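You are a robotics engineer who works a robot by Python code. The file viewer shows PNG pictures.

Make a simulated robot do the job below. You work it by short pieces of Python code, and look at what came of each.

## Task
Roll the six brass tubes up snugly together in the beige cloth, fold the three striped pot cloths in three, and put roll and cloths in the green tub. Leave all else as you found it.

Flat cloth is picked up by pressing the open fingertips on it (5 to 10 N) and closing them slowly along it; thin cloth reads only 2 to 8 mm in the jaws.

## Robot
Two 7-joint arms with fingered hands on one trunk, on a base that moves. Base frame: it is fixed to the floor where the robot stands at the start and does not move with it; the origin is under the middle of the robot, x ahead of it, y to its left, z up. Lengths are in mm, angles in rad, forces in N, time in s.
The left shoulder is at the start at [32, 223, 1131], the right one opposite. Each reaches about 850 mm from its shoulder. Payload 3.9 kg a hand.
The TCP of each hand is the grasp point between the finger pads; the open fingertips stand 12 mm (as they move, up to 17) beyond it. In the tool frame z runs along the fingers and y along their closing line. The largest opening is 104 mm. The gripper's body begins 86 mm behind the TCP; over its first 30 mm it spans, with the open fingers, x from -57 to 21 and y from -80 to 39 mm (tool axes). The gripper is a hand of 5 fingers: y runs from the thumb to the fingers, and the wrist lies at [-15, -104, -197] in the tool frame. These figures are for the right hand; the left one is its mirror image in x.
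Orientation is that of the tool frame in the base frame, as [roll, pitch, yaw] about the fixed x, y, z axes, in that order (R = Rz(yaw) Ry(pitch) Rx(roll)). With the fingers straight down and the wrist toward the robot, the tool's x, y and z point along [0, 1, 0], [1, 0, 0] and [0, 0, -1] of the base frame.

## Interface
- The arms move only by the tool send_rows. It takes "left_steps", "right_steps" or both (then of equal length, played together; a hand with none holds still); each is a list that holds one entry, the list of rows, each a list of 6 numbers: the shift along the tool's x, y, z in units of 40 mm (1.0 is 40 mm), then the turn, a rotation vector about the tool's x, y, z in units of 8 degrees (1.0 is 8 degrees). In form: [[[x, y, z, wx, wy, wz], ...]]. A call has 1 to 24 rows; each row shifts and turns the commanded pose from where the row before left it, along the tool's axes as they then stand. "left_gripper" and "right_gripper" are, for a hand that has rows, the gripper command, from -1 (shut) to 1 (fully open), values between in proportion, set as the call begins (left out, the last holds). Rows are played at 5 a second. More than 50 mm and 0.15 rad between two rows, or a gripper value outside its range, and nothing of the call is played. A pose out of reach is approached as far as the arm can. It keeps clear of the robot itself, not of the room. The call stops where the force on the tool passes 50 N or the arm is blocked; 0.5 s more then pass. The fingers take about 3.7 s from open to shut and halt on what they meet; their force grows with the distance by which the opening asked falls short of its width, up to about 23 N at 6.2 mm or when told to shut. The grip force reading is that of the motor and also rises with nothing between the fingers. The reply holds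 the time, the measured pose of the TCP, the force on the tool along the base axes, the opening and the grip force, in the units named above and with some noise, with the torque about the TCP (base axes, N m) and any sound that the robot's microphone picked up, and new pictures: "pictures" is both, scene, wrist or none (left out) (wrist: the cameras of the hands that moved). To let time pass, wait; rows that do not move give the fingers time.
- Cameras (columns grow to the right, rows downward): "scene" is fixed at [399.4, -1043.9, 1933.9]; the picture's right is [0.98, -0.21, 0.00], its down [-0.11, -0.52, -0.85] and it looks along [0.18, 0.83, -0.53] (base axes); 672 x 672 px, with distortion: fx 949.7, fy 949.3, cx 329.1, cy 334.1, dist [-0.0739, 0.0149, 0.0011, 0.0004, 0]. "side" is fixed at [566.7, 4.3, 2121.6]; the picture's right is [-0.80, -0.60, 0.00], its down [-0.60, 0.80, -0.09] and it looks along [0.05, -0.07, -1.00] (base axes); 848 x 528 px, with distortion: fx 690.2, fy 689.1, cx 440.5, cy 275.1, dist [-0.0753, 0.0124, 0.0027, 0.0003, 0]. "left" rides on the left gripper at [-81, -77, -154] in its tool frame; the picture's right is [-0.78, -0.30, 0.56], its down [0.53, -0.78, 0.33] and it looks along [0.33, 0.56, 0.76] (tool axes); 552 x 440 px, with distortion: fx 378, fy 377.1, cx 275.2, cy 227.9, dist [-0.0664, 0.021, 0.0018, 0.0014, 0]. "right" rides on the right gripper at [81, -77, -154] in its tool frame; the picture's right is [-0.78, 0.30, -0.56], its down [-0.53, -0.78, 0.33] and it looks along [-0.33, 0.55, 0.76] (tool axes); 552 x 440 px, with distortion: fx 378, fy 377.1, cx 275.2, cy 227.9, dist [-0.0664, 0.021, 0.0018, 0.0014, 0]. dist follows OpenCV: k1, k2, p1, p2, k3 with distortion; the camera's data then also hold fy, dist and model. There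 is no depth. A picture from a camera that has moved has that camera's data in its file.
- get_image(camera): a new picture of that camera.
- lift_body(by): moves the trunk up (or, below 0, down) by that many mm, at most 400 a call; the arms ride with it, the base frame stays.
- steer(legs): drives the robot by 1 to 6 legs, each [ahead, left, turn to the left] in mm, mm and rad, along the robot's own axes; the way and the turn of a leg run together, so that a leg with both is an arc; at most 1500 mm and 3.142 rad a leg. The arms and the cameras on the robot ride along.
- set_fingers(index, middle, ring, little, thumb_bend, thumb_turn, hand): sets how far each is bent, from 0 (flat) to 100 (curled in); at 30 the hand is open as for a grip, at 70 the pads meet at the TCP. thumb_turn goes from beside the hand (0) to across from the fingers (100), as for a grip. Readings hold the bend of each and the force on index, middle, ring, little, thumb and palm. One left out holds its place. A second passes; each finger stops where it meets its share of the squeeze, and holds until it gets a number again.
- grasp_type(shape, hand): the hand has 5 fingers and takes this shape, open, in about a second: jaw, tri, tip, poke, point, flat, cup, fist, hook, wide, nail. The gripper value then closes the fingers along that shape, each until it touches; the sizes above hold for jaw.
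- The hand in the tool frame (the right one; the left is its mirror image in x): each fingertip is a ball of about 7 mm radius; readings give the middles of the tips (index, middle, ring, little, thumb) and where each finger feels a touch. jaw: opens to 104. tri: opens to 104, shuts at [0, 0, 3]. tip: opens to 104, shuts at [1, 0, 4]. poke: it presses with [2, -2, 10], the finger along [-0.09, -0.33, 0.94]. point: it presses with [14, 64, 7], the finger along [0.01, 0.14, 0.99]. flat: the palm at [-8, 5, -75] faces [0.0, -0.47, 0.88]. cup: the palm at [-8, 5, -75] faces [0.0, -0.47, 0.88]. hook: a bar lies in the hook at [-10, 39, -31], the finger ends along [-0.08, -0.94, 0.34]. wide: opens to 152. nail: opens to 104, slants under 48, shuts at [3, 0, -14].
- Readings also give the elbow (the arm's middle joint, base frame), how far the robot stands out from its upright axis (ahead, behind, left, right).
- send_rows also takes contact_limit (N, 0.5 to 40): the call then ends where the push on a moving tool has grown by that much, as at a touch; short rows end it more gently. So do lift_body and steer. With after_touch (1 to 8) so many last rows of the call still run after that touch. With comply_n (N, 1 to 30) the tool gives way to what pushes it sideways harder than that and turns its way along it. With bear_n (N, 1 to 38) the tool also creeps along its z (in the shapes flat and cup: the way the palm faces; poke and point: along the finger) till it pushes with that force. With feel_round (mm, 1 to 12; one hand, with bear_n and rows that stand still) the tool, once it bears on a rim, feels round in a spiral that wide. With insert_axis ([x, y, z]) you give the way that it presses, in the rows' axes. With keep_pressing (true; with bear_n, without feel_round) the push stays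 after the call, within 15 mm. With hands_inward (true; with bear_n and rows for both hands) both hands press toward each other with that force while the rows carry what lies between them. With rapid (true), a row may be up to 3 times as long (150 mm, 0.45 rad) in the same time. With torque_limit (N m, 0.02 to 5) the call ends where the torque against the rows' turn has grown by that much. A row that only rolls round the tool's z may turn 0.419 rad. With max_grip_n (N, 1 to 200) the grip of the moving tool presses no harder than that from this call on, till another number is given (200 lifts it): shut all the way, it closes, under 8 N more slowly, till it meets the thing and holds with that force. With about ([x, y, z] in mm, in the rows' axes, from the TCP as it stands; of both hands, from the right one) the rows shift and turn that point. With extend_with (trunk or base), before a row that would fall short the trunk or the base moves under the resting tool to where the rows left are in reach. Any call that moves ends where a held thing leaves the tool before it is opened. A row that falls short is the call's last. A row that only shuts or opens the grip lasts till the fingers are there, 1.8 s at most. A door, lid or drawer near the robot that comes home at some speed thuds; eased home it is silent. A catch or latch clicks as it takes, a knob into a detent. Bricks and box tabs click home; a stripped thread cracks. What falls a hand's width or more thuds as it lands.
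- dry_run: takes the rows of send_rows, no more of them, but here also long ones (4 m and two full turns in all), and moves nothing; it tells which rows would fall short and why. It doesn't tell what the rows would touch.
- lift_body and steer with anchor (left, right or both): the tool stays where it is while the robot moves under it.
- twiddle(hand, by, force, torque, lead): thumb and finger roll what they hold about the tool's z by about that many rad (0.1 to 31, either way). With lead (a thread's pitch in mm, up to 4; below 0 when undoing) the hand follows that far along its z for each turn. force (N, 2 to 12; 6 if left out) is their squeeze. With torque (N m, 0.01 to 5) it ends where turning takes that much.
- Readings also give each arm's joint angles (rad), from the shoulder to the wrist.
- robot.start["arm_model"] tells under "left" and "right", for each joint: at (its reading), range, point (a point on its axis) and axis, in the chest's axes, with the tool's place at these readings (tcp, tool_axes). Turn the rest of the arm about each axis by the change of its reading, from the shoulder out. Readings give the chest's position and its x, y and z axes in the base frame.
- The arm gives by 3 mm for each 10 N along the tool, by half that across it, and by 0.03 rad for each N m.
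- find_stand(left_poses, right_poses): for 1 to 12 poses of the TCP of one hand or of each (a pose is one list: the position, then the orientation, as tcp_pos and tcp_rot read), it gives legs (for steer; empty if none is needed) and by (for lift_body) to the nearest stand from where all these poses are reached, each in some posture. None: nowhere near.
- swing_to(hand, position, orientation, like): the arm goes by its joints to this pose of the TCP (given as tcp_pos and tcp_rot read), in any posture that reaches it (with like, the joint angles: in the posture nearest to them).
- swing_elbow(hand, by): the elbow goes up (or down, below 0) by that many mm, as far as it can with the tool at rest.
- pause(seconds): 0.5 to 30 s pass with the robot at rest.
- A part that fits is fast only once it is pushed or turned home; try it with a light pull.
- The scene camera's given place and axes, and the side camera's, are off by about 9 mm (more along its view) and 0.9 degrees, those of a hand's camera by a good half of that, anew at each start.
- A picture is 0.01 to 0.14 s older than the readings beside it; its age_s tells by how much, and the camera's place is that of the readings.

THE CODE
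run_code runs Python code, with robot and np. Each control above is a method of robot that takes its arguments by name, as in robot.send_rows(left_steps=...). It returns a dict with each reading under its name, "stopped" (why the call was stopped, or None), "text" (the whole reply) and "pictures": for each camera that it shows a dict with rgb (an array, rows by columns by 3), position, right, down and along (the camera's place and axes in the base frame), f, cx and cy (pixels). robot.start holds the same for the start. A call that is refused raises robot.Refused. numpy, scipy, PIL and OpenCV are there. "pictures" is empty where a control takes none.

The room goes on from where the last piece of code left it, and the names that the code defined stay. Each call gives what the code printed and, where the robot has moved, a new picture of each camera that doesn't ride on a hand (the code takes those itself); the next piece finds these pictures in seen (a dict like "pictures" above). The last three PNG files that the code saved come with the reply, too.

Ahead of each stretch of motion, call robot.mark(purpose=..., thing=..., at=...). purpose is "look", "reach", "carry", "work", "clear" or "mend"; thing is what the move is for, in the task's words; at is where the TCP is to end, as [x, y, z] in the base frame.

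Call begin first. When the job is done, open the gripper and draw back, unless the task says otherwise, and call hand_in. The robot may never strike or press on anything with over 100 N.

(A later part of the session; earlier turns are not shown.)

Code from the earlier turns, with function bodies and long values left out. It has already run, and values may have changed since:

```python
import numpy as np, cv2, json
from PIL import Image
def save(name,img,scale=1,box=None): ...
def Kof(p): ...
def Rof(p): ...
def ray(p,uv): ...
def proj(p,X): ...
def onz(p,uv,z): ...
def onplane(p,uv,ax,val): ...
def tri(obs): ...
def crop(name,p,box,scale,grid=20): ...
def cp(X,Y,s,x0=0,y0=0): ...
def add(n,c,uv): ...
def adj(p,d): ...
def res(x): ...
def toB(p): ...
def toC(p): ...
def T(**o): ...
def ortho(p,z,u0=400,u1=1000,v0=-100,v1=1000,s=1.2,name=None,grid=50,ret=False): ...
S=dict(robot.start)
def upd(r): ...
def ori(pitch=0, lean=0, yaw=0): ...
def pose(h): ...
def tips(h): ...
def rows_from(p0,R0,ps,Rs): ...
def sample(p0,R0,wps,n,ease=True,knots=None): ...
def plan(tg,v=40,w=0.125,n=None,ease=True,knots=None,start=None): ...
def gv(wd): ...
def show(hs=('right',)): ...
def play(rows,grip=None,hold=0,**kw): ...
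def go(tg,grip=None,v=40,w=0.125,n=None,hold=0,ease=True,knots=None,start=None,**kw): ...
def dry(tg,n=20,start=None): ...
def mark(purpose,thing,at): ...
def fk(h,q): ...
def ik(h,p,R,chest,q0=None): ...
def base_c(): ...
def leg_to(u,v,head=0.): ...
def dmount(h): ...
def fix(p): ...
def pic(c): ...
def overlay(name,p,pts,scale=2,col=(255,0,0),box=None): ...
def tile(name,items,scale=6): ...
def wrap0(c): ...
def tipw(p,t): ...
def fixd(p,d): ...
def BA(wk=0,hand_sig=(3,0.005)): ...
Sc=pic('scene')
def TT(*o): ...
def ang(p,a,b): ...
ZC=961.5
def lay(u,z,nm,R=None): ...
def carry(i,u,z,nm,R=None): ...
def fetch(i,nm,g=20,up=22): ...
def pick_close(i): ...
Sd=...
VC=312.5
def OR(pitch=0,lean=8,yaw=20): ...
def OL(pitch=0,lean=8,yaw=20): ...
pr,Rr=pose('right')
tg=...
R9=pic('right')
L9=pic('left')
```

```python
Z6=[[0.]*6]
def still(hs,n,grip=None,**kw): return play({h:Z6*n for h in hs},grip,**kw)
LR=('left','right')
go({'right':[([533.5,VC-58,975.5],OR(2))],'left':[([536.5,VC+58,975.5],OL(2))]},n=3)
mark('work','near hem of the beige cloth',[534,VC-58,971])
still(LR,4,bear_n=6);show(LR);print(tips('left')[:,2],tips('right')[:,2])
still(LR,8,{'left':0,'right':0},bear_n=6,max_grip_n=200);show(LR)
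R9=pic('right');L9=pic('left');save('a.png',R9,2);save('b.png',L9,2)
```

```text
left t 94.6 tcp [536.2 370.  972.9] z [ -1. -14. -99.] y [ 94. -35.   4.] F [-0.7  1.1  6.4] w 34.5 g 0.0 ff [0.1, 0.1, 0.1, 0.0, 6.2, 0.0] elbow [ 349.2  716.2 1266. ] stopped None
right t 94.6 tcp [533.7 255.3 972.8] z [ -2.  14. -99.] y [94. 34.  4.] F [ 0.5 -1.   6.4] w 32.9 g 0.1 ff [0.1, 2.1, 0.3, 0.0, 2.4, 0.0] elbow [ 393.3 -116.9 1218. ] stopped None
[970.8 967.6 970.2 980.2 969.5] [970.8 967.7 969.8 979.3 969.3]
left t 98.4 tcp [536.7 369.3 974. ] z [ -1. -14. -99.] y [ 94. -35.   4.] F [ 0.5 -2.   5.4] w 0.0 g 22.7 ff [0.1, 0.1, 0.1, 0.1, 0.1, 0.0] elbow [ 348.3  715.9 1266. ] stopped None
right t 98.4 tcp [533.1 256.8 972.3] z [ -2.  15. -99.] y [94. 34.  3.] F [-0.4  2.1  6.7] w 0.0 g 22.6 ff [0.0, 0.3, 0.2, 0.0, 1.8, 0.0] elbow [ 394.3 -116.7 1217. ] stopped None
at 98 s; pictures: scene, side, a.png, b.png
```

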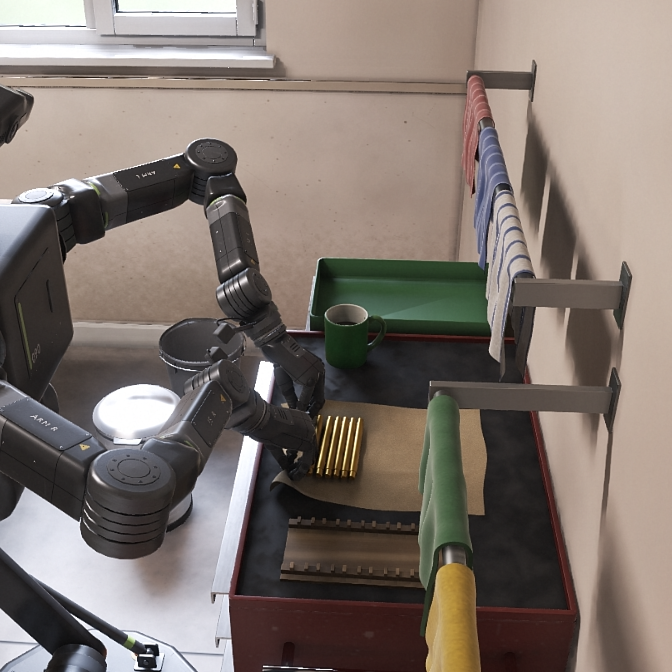

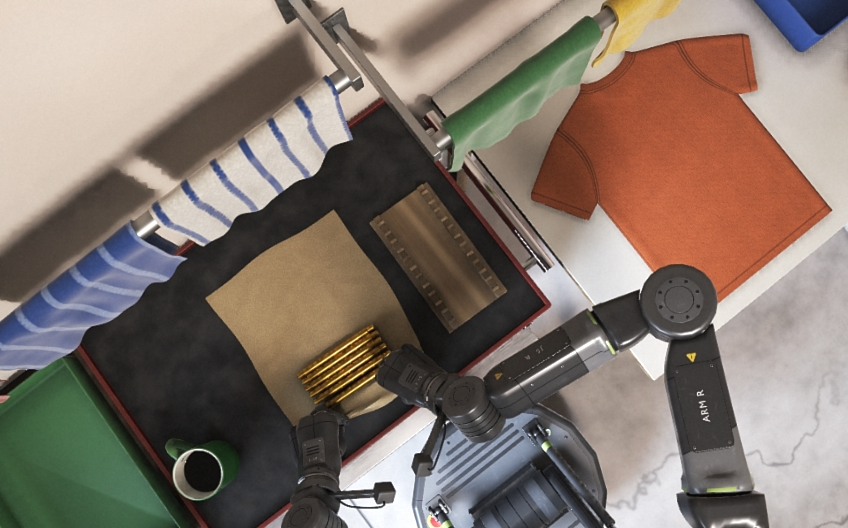

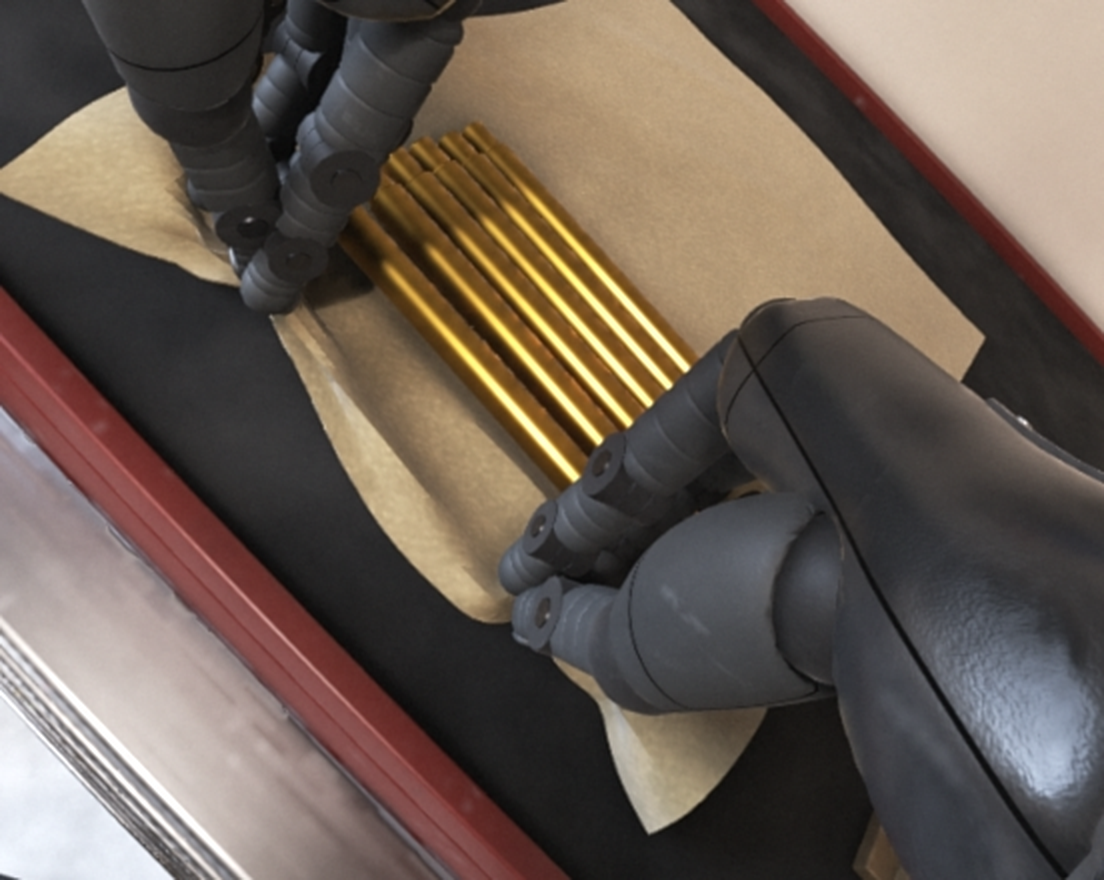

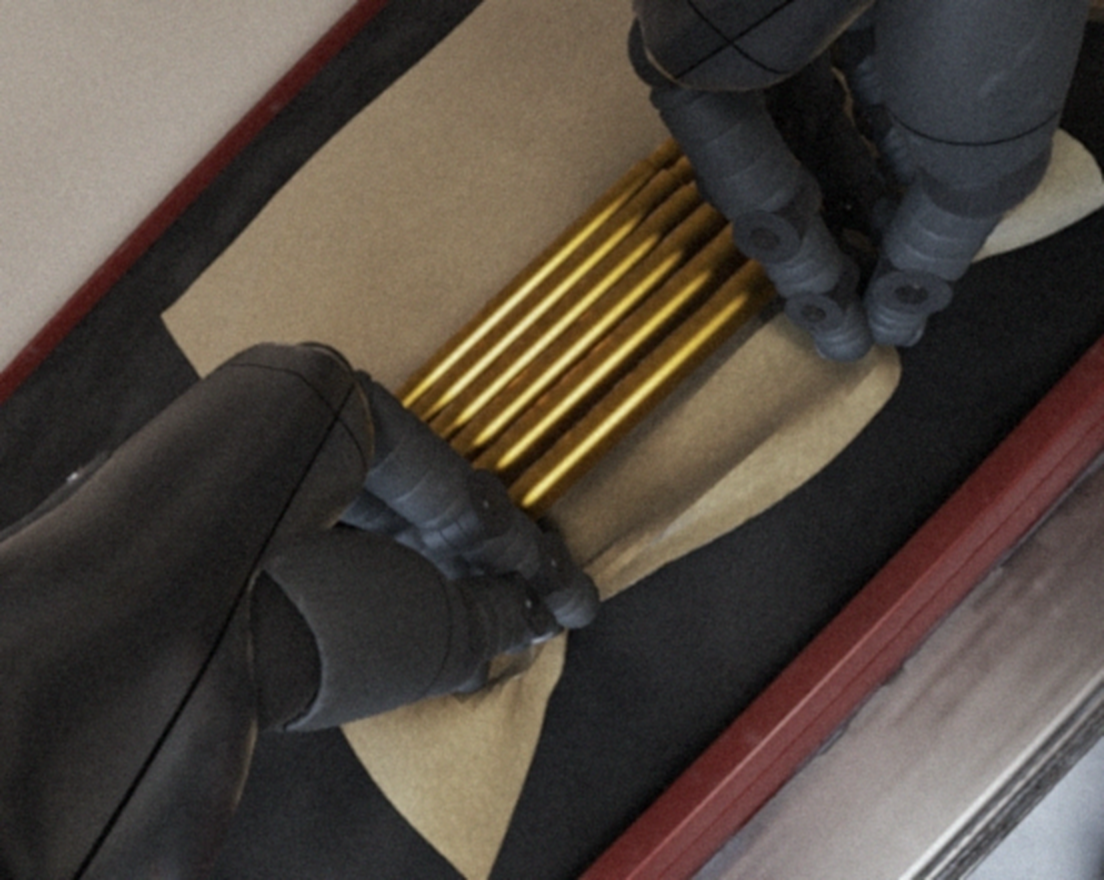

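```python
def both(pts,sep=58,vc=None,**o):
    # pts: (u,z,pitch)
    vc=VC if vc is None else vc
    return {'right':[([u,vc-sep,z],OR(pt,**o)) for u,z,pt in pts],'left':[([u,vc+sep,z],OL(pt,**o)) for u,z,pt in pts]}
mark('work','beige cloth over the tubes',[565,VC-58,1006])
go(both([(538,984,2),(552,998,0),(564,1006,0)]),n=7);show(LR)
def look(box=(250,370,420,530),hands=True):
    global R9,L9,Sc,Sd
    R9=pic('right');L9=pic('left');Sc=pic('scene');Sd=pic('side')
    Image.fromarray(cv2.resize(np.hstack([R9['rgb'],L9['rgb']]),None,fx=1.4,fy=1.4,interpolation=cv2.INTER_CUBIC)).save('a.png')
    crop('b.png',Sc,box,5,grid=0)
look();ortho(Sd,967.5,u0=480,u1=880,v0=130,v1=500,s=2.4,name='c.png',grid=20)
```

```text
left t 100.3 tcp [ 564.1  371.7 1002.4] z [ -5. -13. -99.] y [ 94. -34.  -1.] F [-0.1 -0.   0.2] w 0.0 g 3.0 ff [0.1, 0.0, 0.0, 0.0, 0.1, 0.1] elbow [ 354.8  707.4 1289. ] stopped None
right t 100.3 tcp [ 564.1  253.5 1002.6] z [ -5.  13. -99.] y [94. 34. -0.] F [-0.1 -0.  -0.2] w 0.0 g 9.8 ff [0.0, 0.0, 0.1, 0.1, 0.0, 0.1] elbow [ 399.2 -112.1 1238. ] stopped None
at 100 s; pictures: scene, side, a.png, b.png, c.png
```

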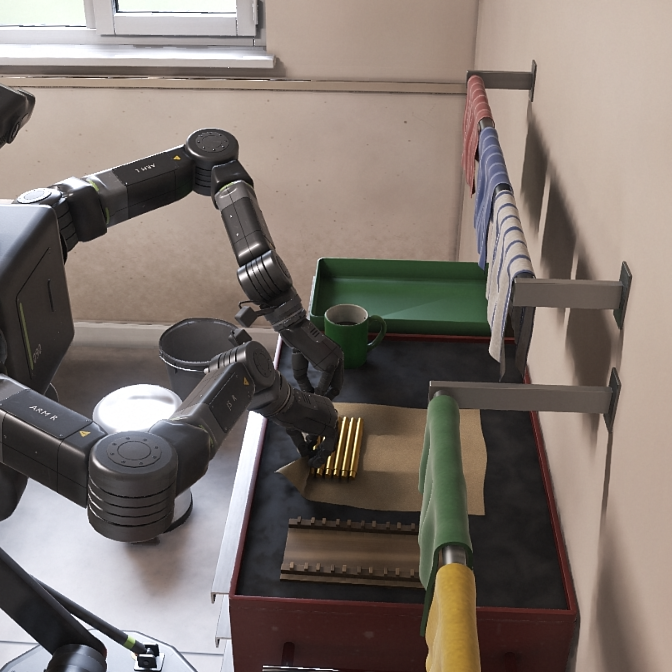

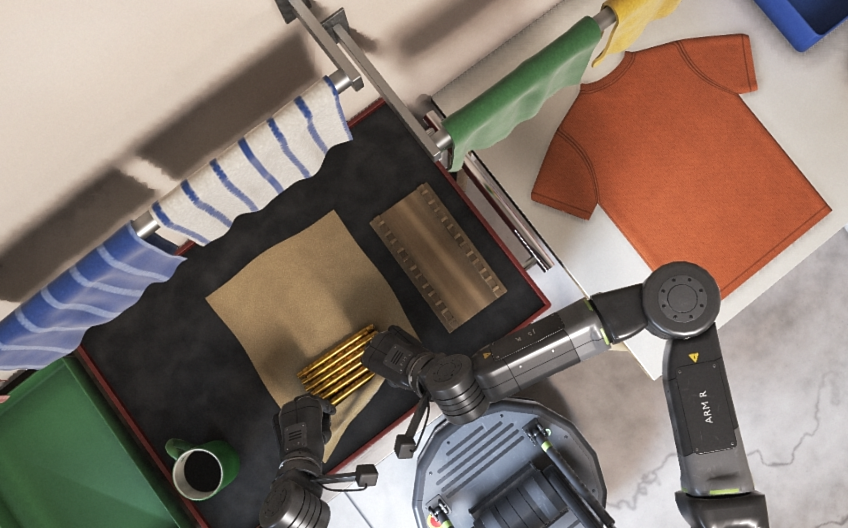

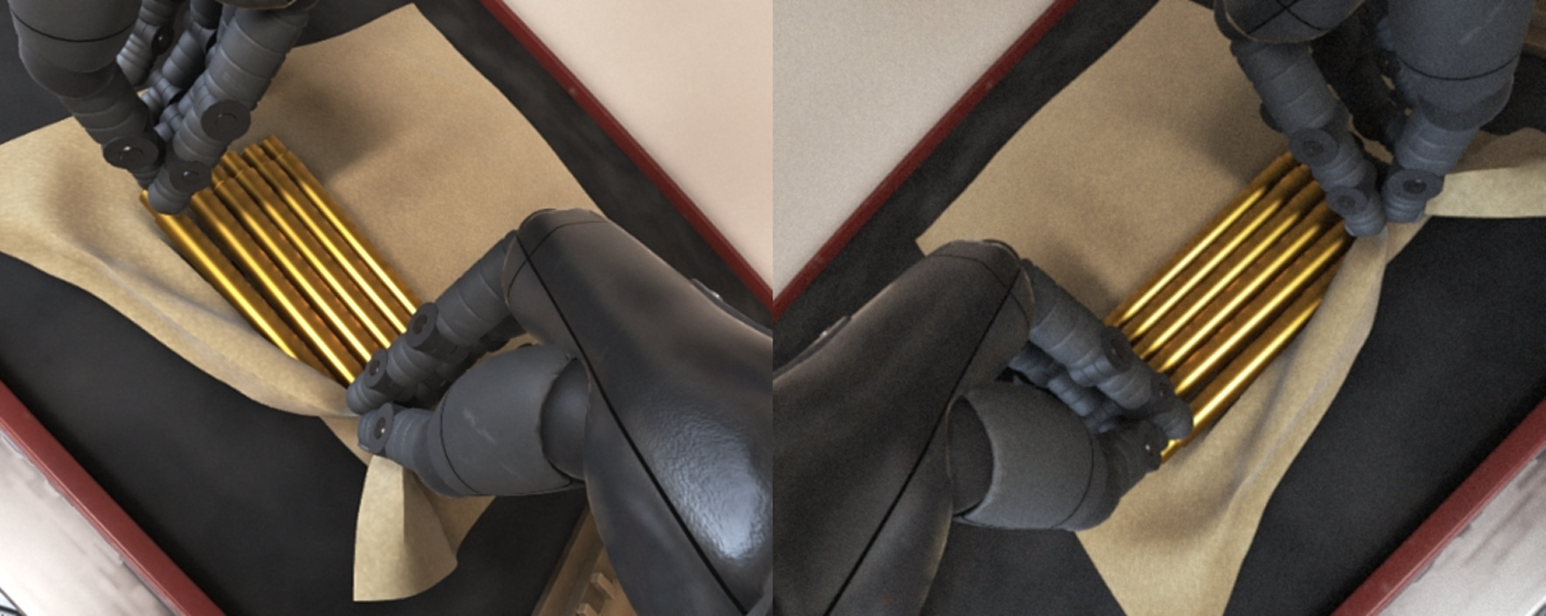

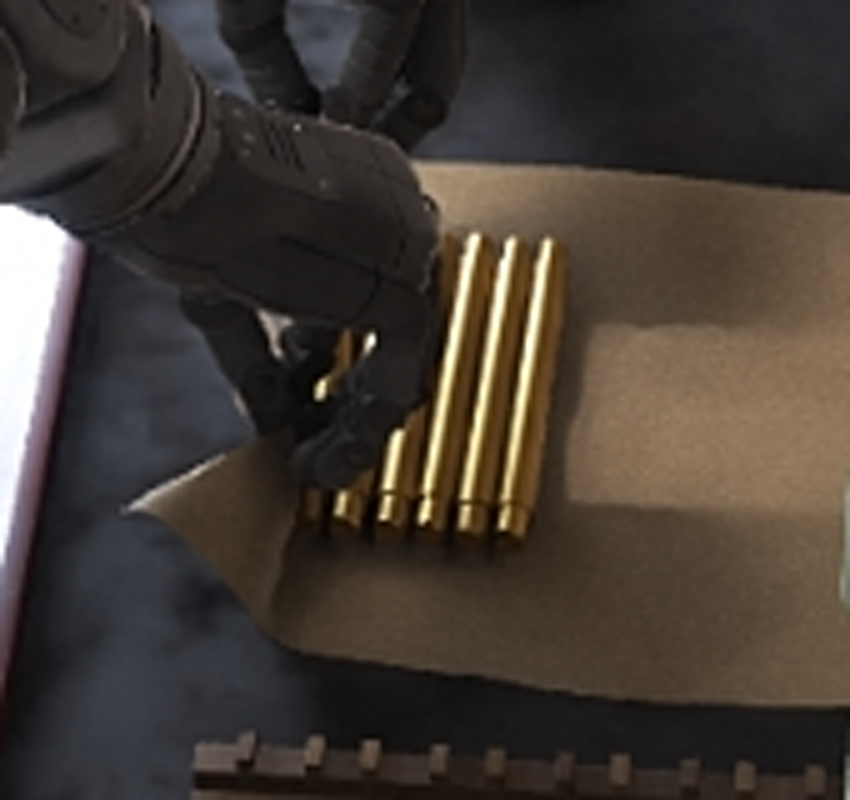

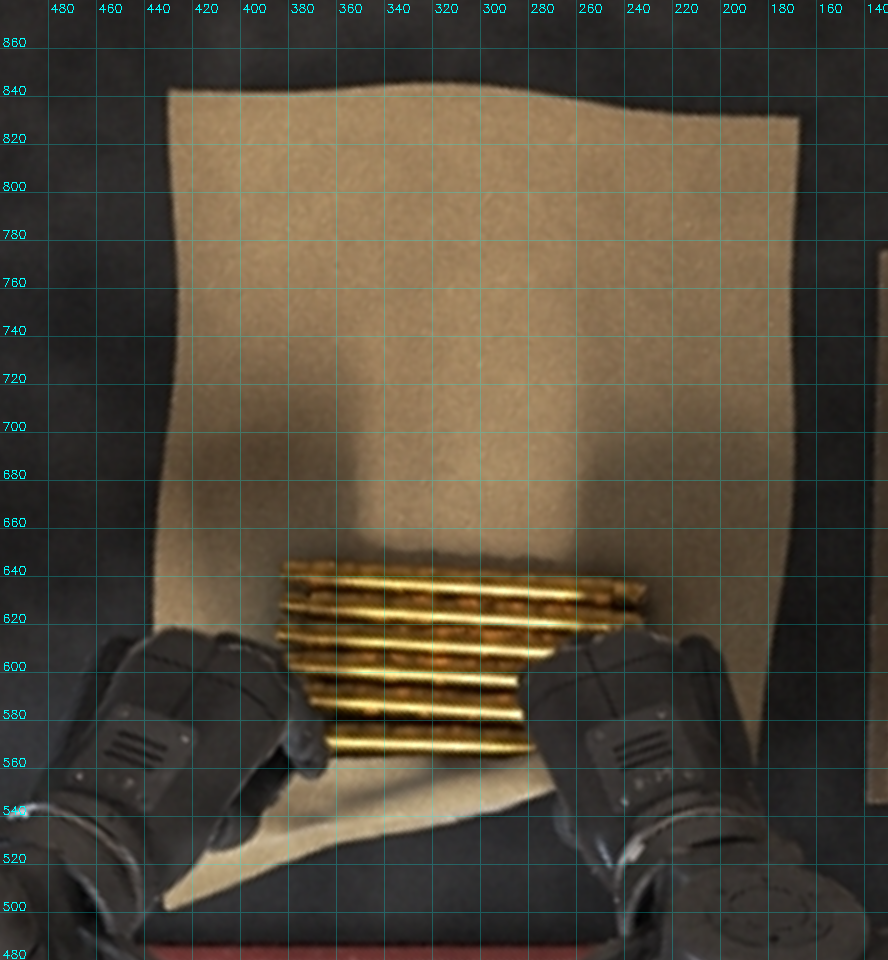

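```python
def seg_edge(p,pts): return [ray(p,uv) for uv in pts]
# hem (outer edge) as seen by the right and left cameras, picked along the cloth's outline
hemR=[cp(x,y,1.4) for x,y in [(0,255),(60,280),(100,300),(150,338),(200,373),(250,402),(300,415),(340,414)]]
hemL=[cp(x-773,y,1.4) for x,y in [(1222,612),(1240,540),(1262,470),(1295,420),(1335,365),(1365,320),(1383,270)]]
def curve_tri(pa,A,pb,B):
    B=np.array(B,float);t=np.linspace(0,len(B)-1,300);Bd=np.c_[np.interp(t,range(len(B)),B[:,0]),np.interp(t,range(len(B)),B[:,1])]
    out=[]
    for a in A:
        best=min((tri([(pa,a),(pb,b)]) for b in Bd),key=lambda r:np.abs(np.array(r[1])).sum())
        out.append((toC(best[0]),round(float(np.abs(np.array(best[1])).sum()),1)))
    return out
hemS=[tuple(proj(Sd,toB([u,v,967.5]))[0]) for u,v in [(501,432),(514,400),(526,370),(533,340),(539,310),(546,285),(550,270)]]
for o in curve_tri(Sd,hemS,R9,hemR): print('SR',o)
for o in curve_tri(Sd,hemS,L9,hemL): print('SL',o)
print(tips('left'),tips('right'),S['left_bend'],S['right_bend'])
crop('a.png',R9,(0,60,330,440),3,grid=0);crop('b.png',L9,(220,60,552,440),3,grid=0)
```

```text
SR (array([511.9, 433.3, 913.4]), 48.2)
SR (array([515. , 402.9, 948.5]), 5.6)
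SR (array([525.8, 371.7, 958.4]), 0.0)
SR (array([532.9, 341.2, 960.1]), 0.1)
SR (array([539. , 311. , 960.7]), 0.2)
SR (array([546. , 285.1, 967.4]), 0.2)
SR (array([549.9, 267.2, 995.5]), 0.0)
SL (array([506.2, 415.3, 973.2]), 60.2)
SL (array([513.9, 401.2, 961.7]), 0.2)
SL (array([526.2, 367.3, 981.6]), 0.2)
SL (array([533.3, 336.2, 991.4]), 0.1)
SL (array([539.1, 307.4, 987.4]), 0.1)
SL (array([546., 283., 985.]), 0.0)
SL (array([550.8, 269. , 985.3]), 3.4)
[[ 562.6  363.8  999.5]
 [ 570.   382.1  996.9]
 [ 577.5  396.6  996.9]
 [ 583.9  409.8 1007.6]
 [ 566.2  374.1 1002. ]] [[ 565.6  261.4  999.3]
 [ 573.2  245.6  998. ]
 [ 574.5  227.7  997.5]
 [ 580.5  213.9 1008.6]
 [ 559.4  250.6  999.6]] [70.0, 71.0, 71.0, 71.0, 75.0, 100.0] [69.0, 71.0, 72.0, 72.0, 70.0, 100.0]
at 100 s; pictures: a.png, b.png
```

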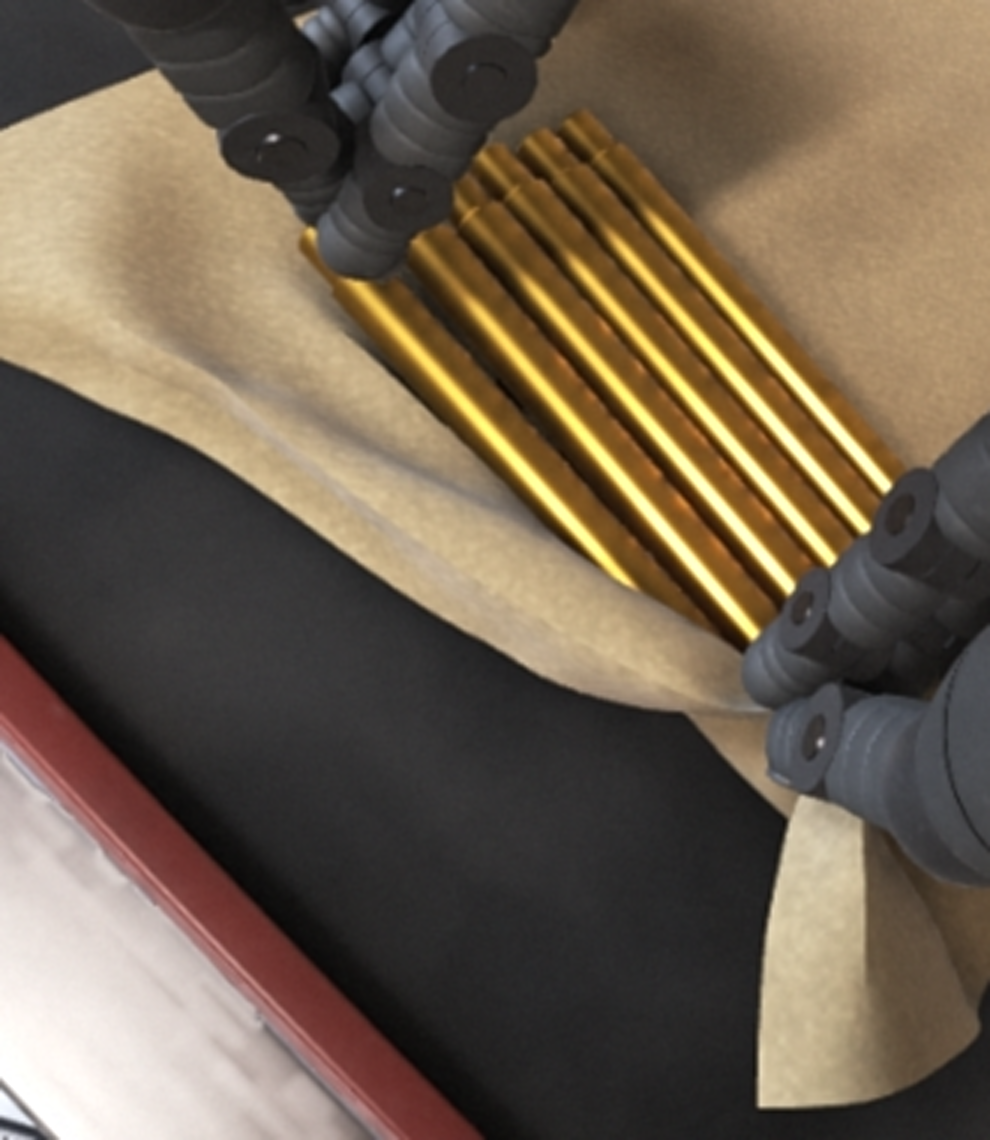

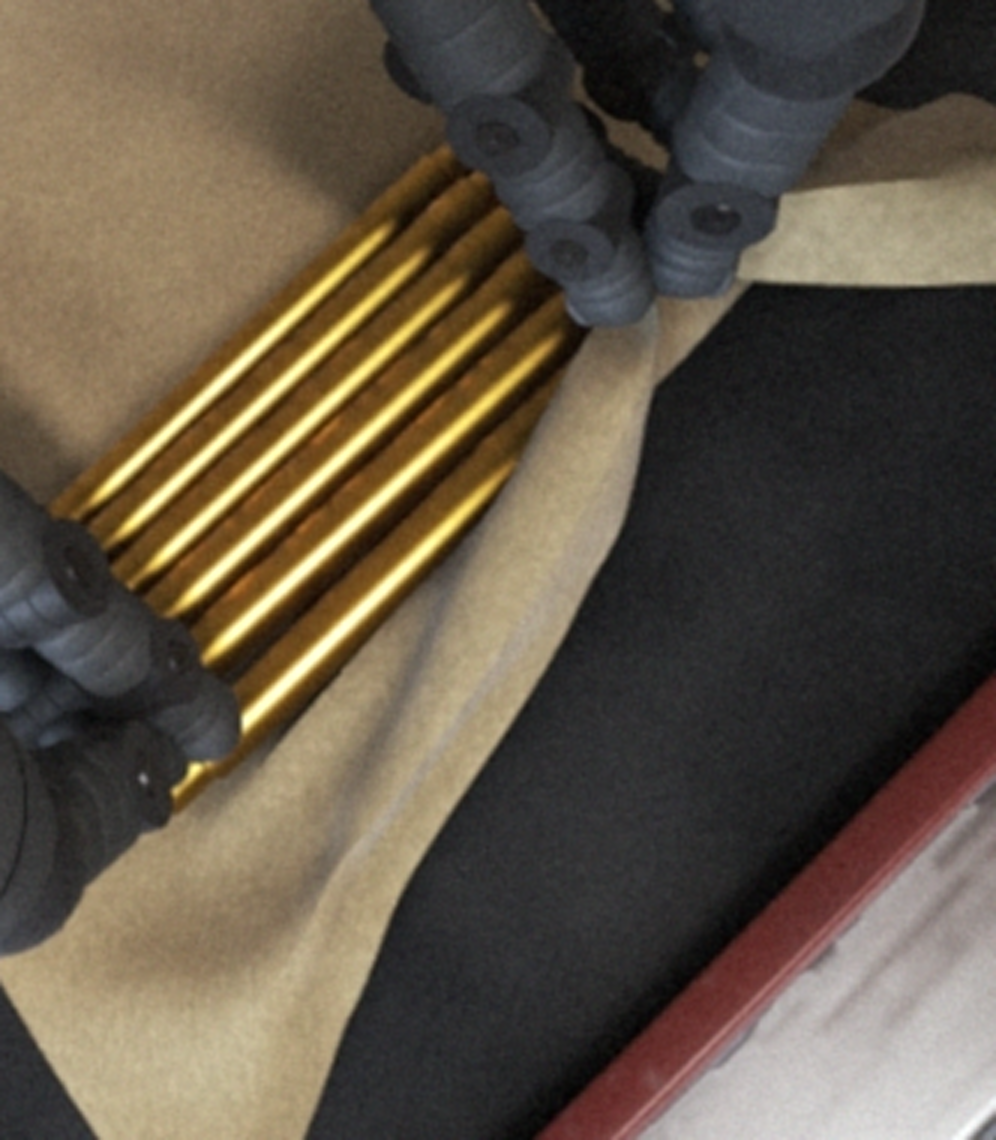

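```python
mark('mend','near hem of the beige cloth',[535,377,972])
go({'left':[([545,376,1000],OL(0,4,20)),([535,377,988],OL(0,1,20)),([535,377,975],OL(0,1,20))]},grip={'left':32},n=8)
still(('left',),3,bear_n=5);show(LR);print(tips('left'))
R9=pic('right');crop('c.png',R9,(0,60,330,440),2,grid=0)
still(('left',),8,{'left':0},bear_n=5);show(LR);print(S['left_bend'])
R9=pic('right');L9=pic('left');crop('a.png',R9,(0,60,330,440),3,grid=0);crop('b.png',L9,(120,160,452,440),3,grid=0)
```

```text
left t 103.5 tcp [535.2 376.6 973.8] z [   0.   -2. -100.] y [ 94. -34.   1.] F [-0.8  0.6  5.7] w 30.4 g 0.1 ff [0.0, 5.6, 0.0, 0.1, 0.0, 0.1] elbow [ 361.8  701.1 1277. ] stopped None
right t 103.5 tcp [ 563.6  253.2 1002.6] z [ -5.  13. -99.] y [94. 34. -0.] F [ 0.   0.  -0.3] w 0.0 g 9.9 ff [0.1, 0.0, 0.0, 0.0, 0.2, 0.1] elbow [ 399.2 -112.1 1238. ] stopped None
[[554.6 363.4 970.6]
 [559.8 379.7 969.6]
 [565.3 394.6 973.2]
 [574.1 407.2 985.7]
 [512.7 384.6 970.1]]
left t 107.0 tcp [535.6 376.6 972.5] z [  -0.   -1. -100.] y [ 94. -34.   0.] F [-1.  -0.2  6.8] w 0.0 g 23.3 ff [0.1, 0.1, 0.1, 0.0, 0.5, 0.1] elbow [ 361.8  701.1 1277. ] stopped None
right t 107.0 tcp [ 563.6  253.6 1002.5] z [ -5.  13. -99.] y [94. 34. -0.] F [-0.5  0.9 -0.5] w 0.0 g 10.2 ff [0.0, 0.0, 0.1, 0.0, 0.0, 0.0] elbow [ 399.2 -112.1 1238. ] stopped None
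[68.0, 71.0, 72.0, 72.0, 70.0, 100.0]
at 107 s; pictures: scene, side, c.png, a.png, b.png
```

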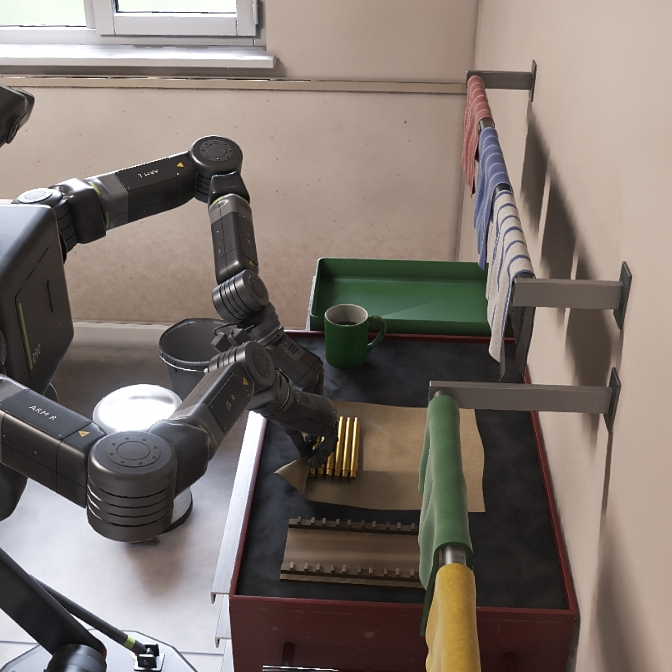

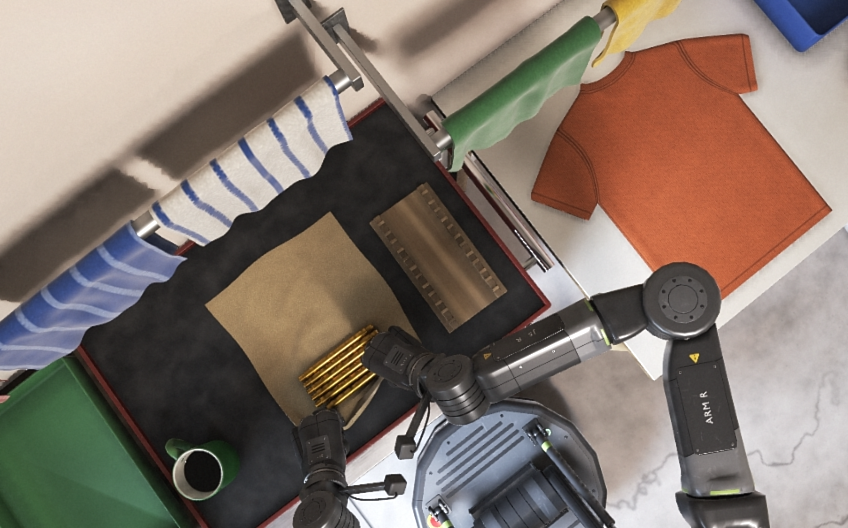

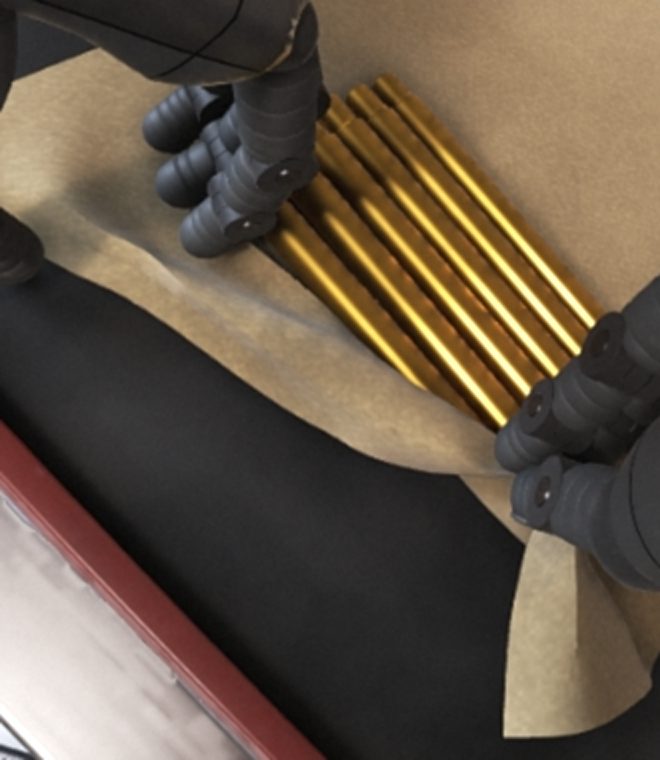

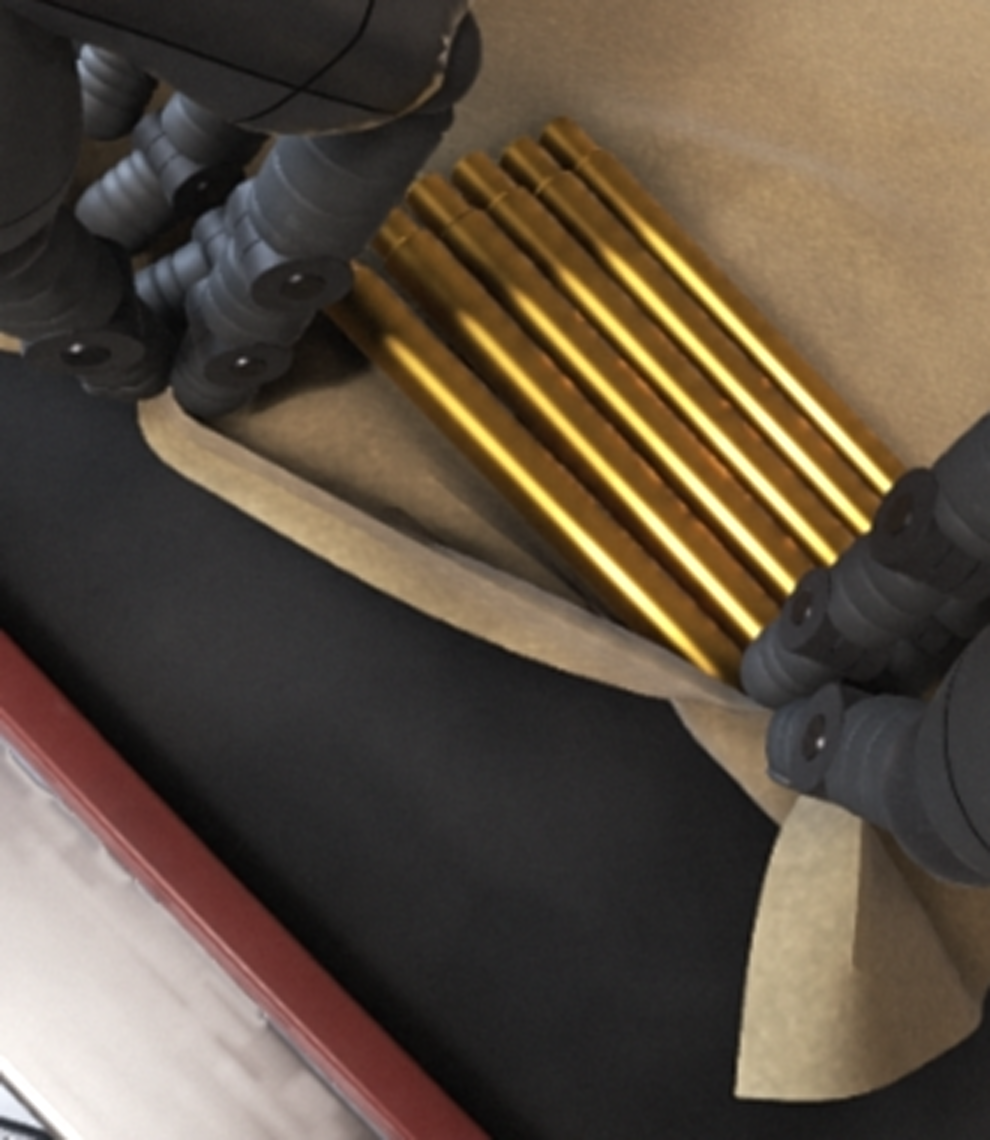

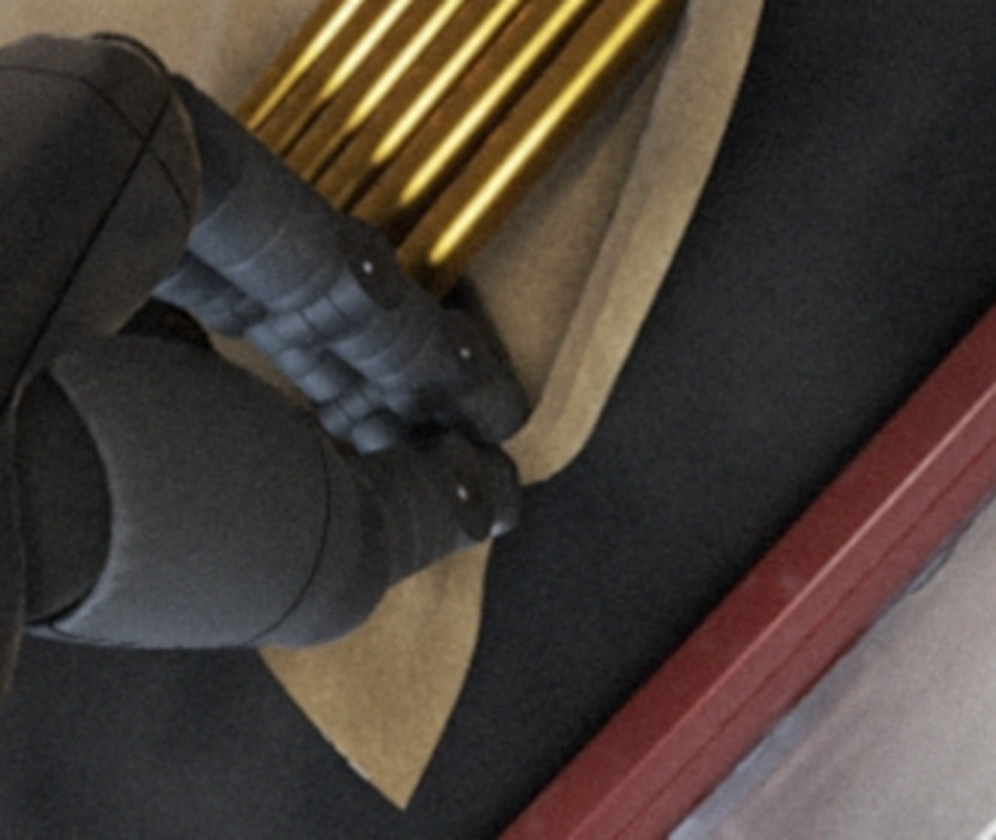

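```python
mark('work','beige cloth over the tubes',[564,376,1003])
go({'left':[([539,377,985],OL(0,2,20)),([552,377,999],OL(0,5,20)),([564,376,1006],OL(0,7,20))]},n=7);show(LR);print(S['left_bend'],S['right_bend'])
look();ortho(Sd,967.5,u0=480,u1=880,v0=130,v1=500,s=2.4,name='c.png',grid=20)
```

```text
left t 109.6 tcp [ 562.7  376.1 1003.1] z [ -4. -11. -99.] y [ 94. -35.  -0.] F [0.  0.  0.1] w 0.0 g 22.7 ff [0.1, 0.0, 0.1, 0.0, 0.1, 0.0] elbow [ 353.  710. 1289.] stopped None
right t 109.6 tcp [ 564.   253.5 1002.5] z [ -5.  13. -99.] y [94. 34. -0.] F [-0.1 -0.  -0.4] w 0.0 g 10.3 ff [0.0, 0.0, 0.0, 0.1, 0.0, 0.0] elbow [ 399.2 -112.1 1238. ] stopped None
[70.0, 71.0, 72.0, 72.0, 70.0, 100.0] [69.0, 71.0, 72.0, 72.0, 70.0, 100.0]
at 110 s; pictures: scene, side, a.png, b.png, c.png
```

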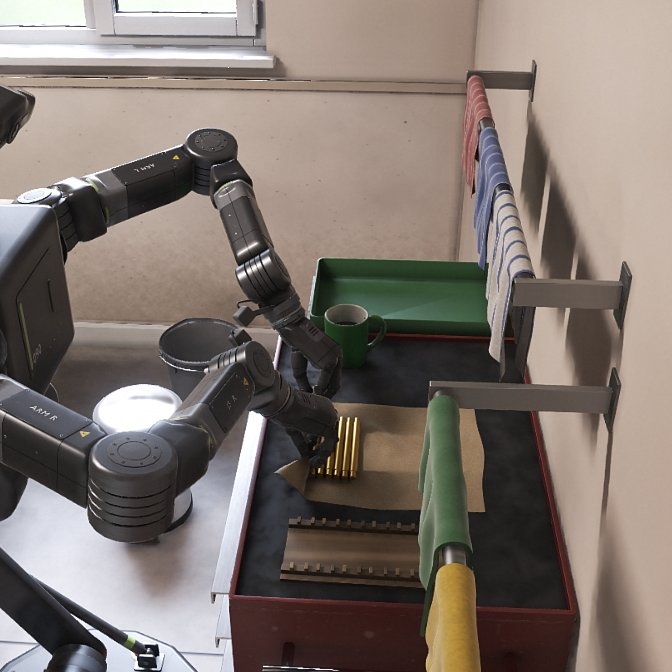

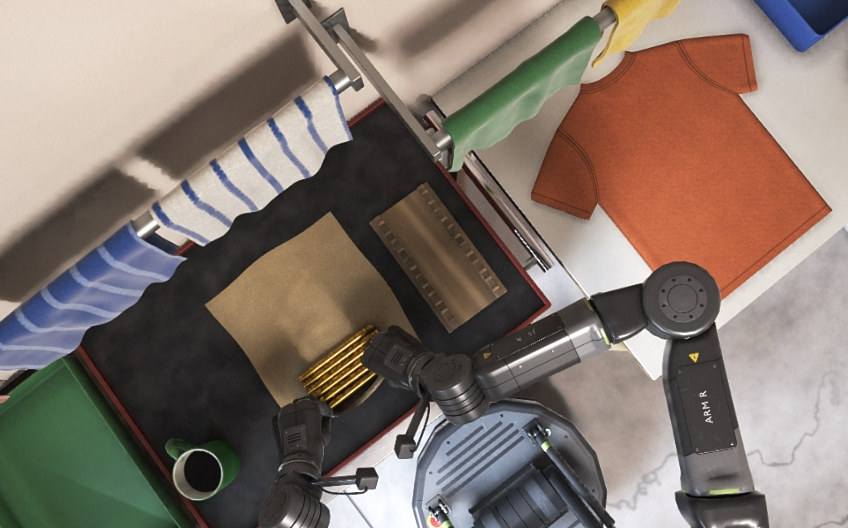

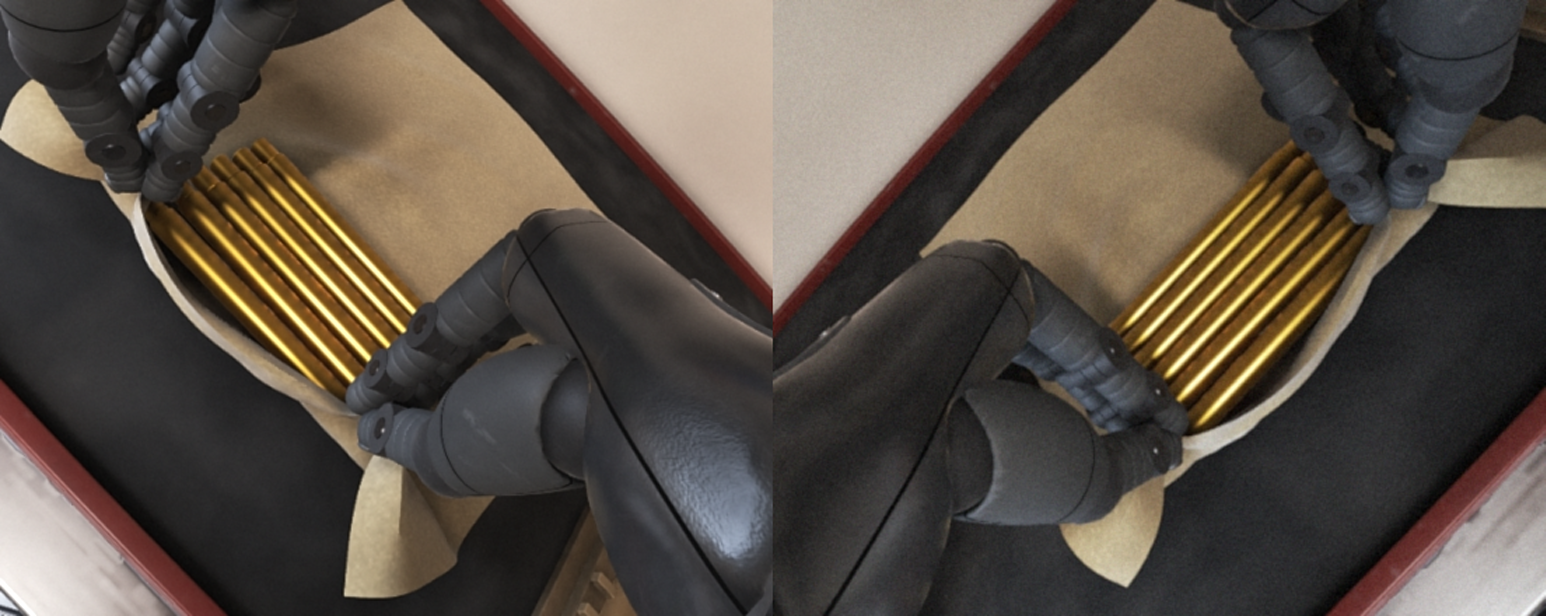

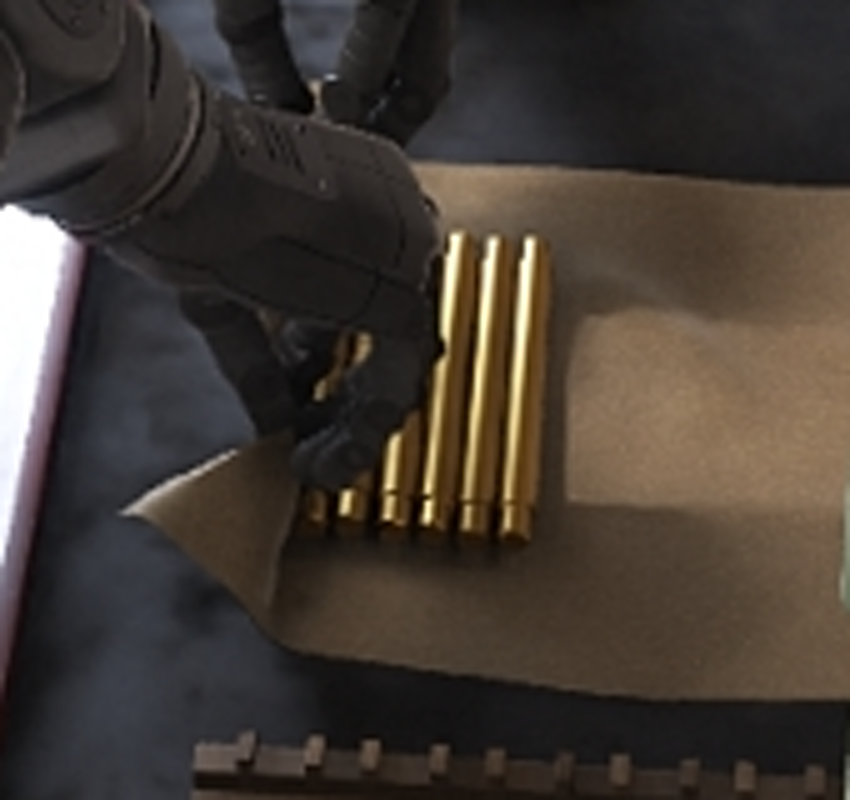

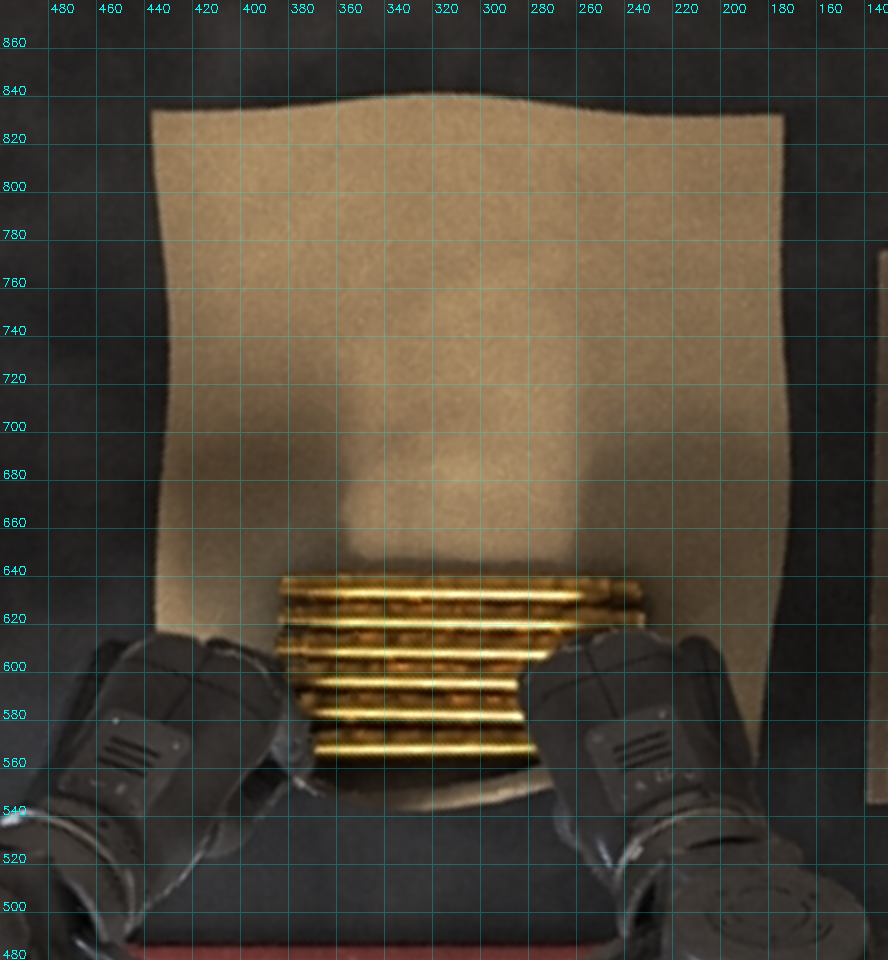

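```python
VC=314.5
mark('work','beige cloth over the tubes',[586,VC-63,1032])
go(both([(574,1017,0),(586,1032,0)],sep=63.5),n=6);show(LR)
look();ortho(Sd,967.5,u0=520,u1=720,v0=160,v1=460,s=3.2,name='c.png',grid=20)
```

```text
left t 111.3 tcp [ 585.4  378.3 1031.6] z [ -5. -13. -99.] y [ 94. -34.  -0.] F [ 0.1  0.  -0.1] w 0.0 g 23.3 ff [0.1, 0.0, 0.0, 0.1, 0.0, 0.1] elbow [ 353.2  705.9 1306. ] stopped None
right t 111.3 tcp [ 586.3  251.  1031.6] z [ -4.  13. -99.] y [94. 34.  0.] F [-0.2  0.2 -0.4] w 0.0 g 10.6 ff [0.1, 0.0, 0.0, 0.0, 0.0, 0.1] elbow [ 400.6 -109.7 1254. ] stopped None
at 111 s; pictures: scene, side, a.png, b.png, c.png
```

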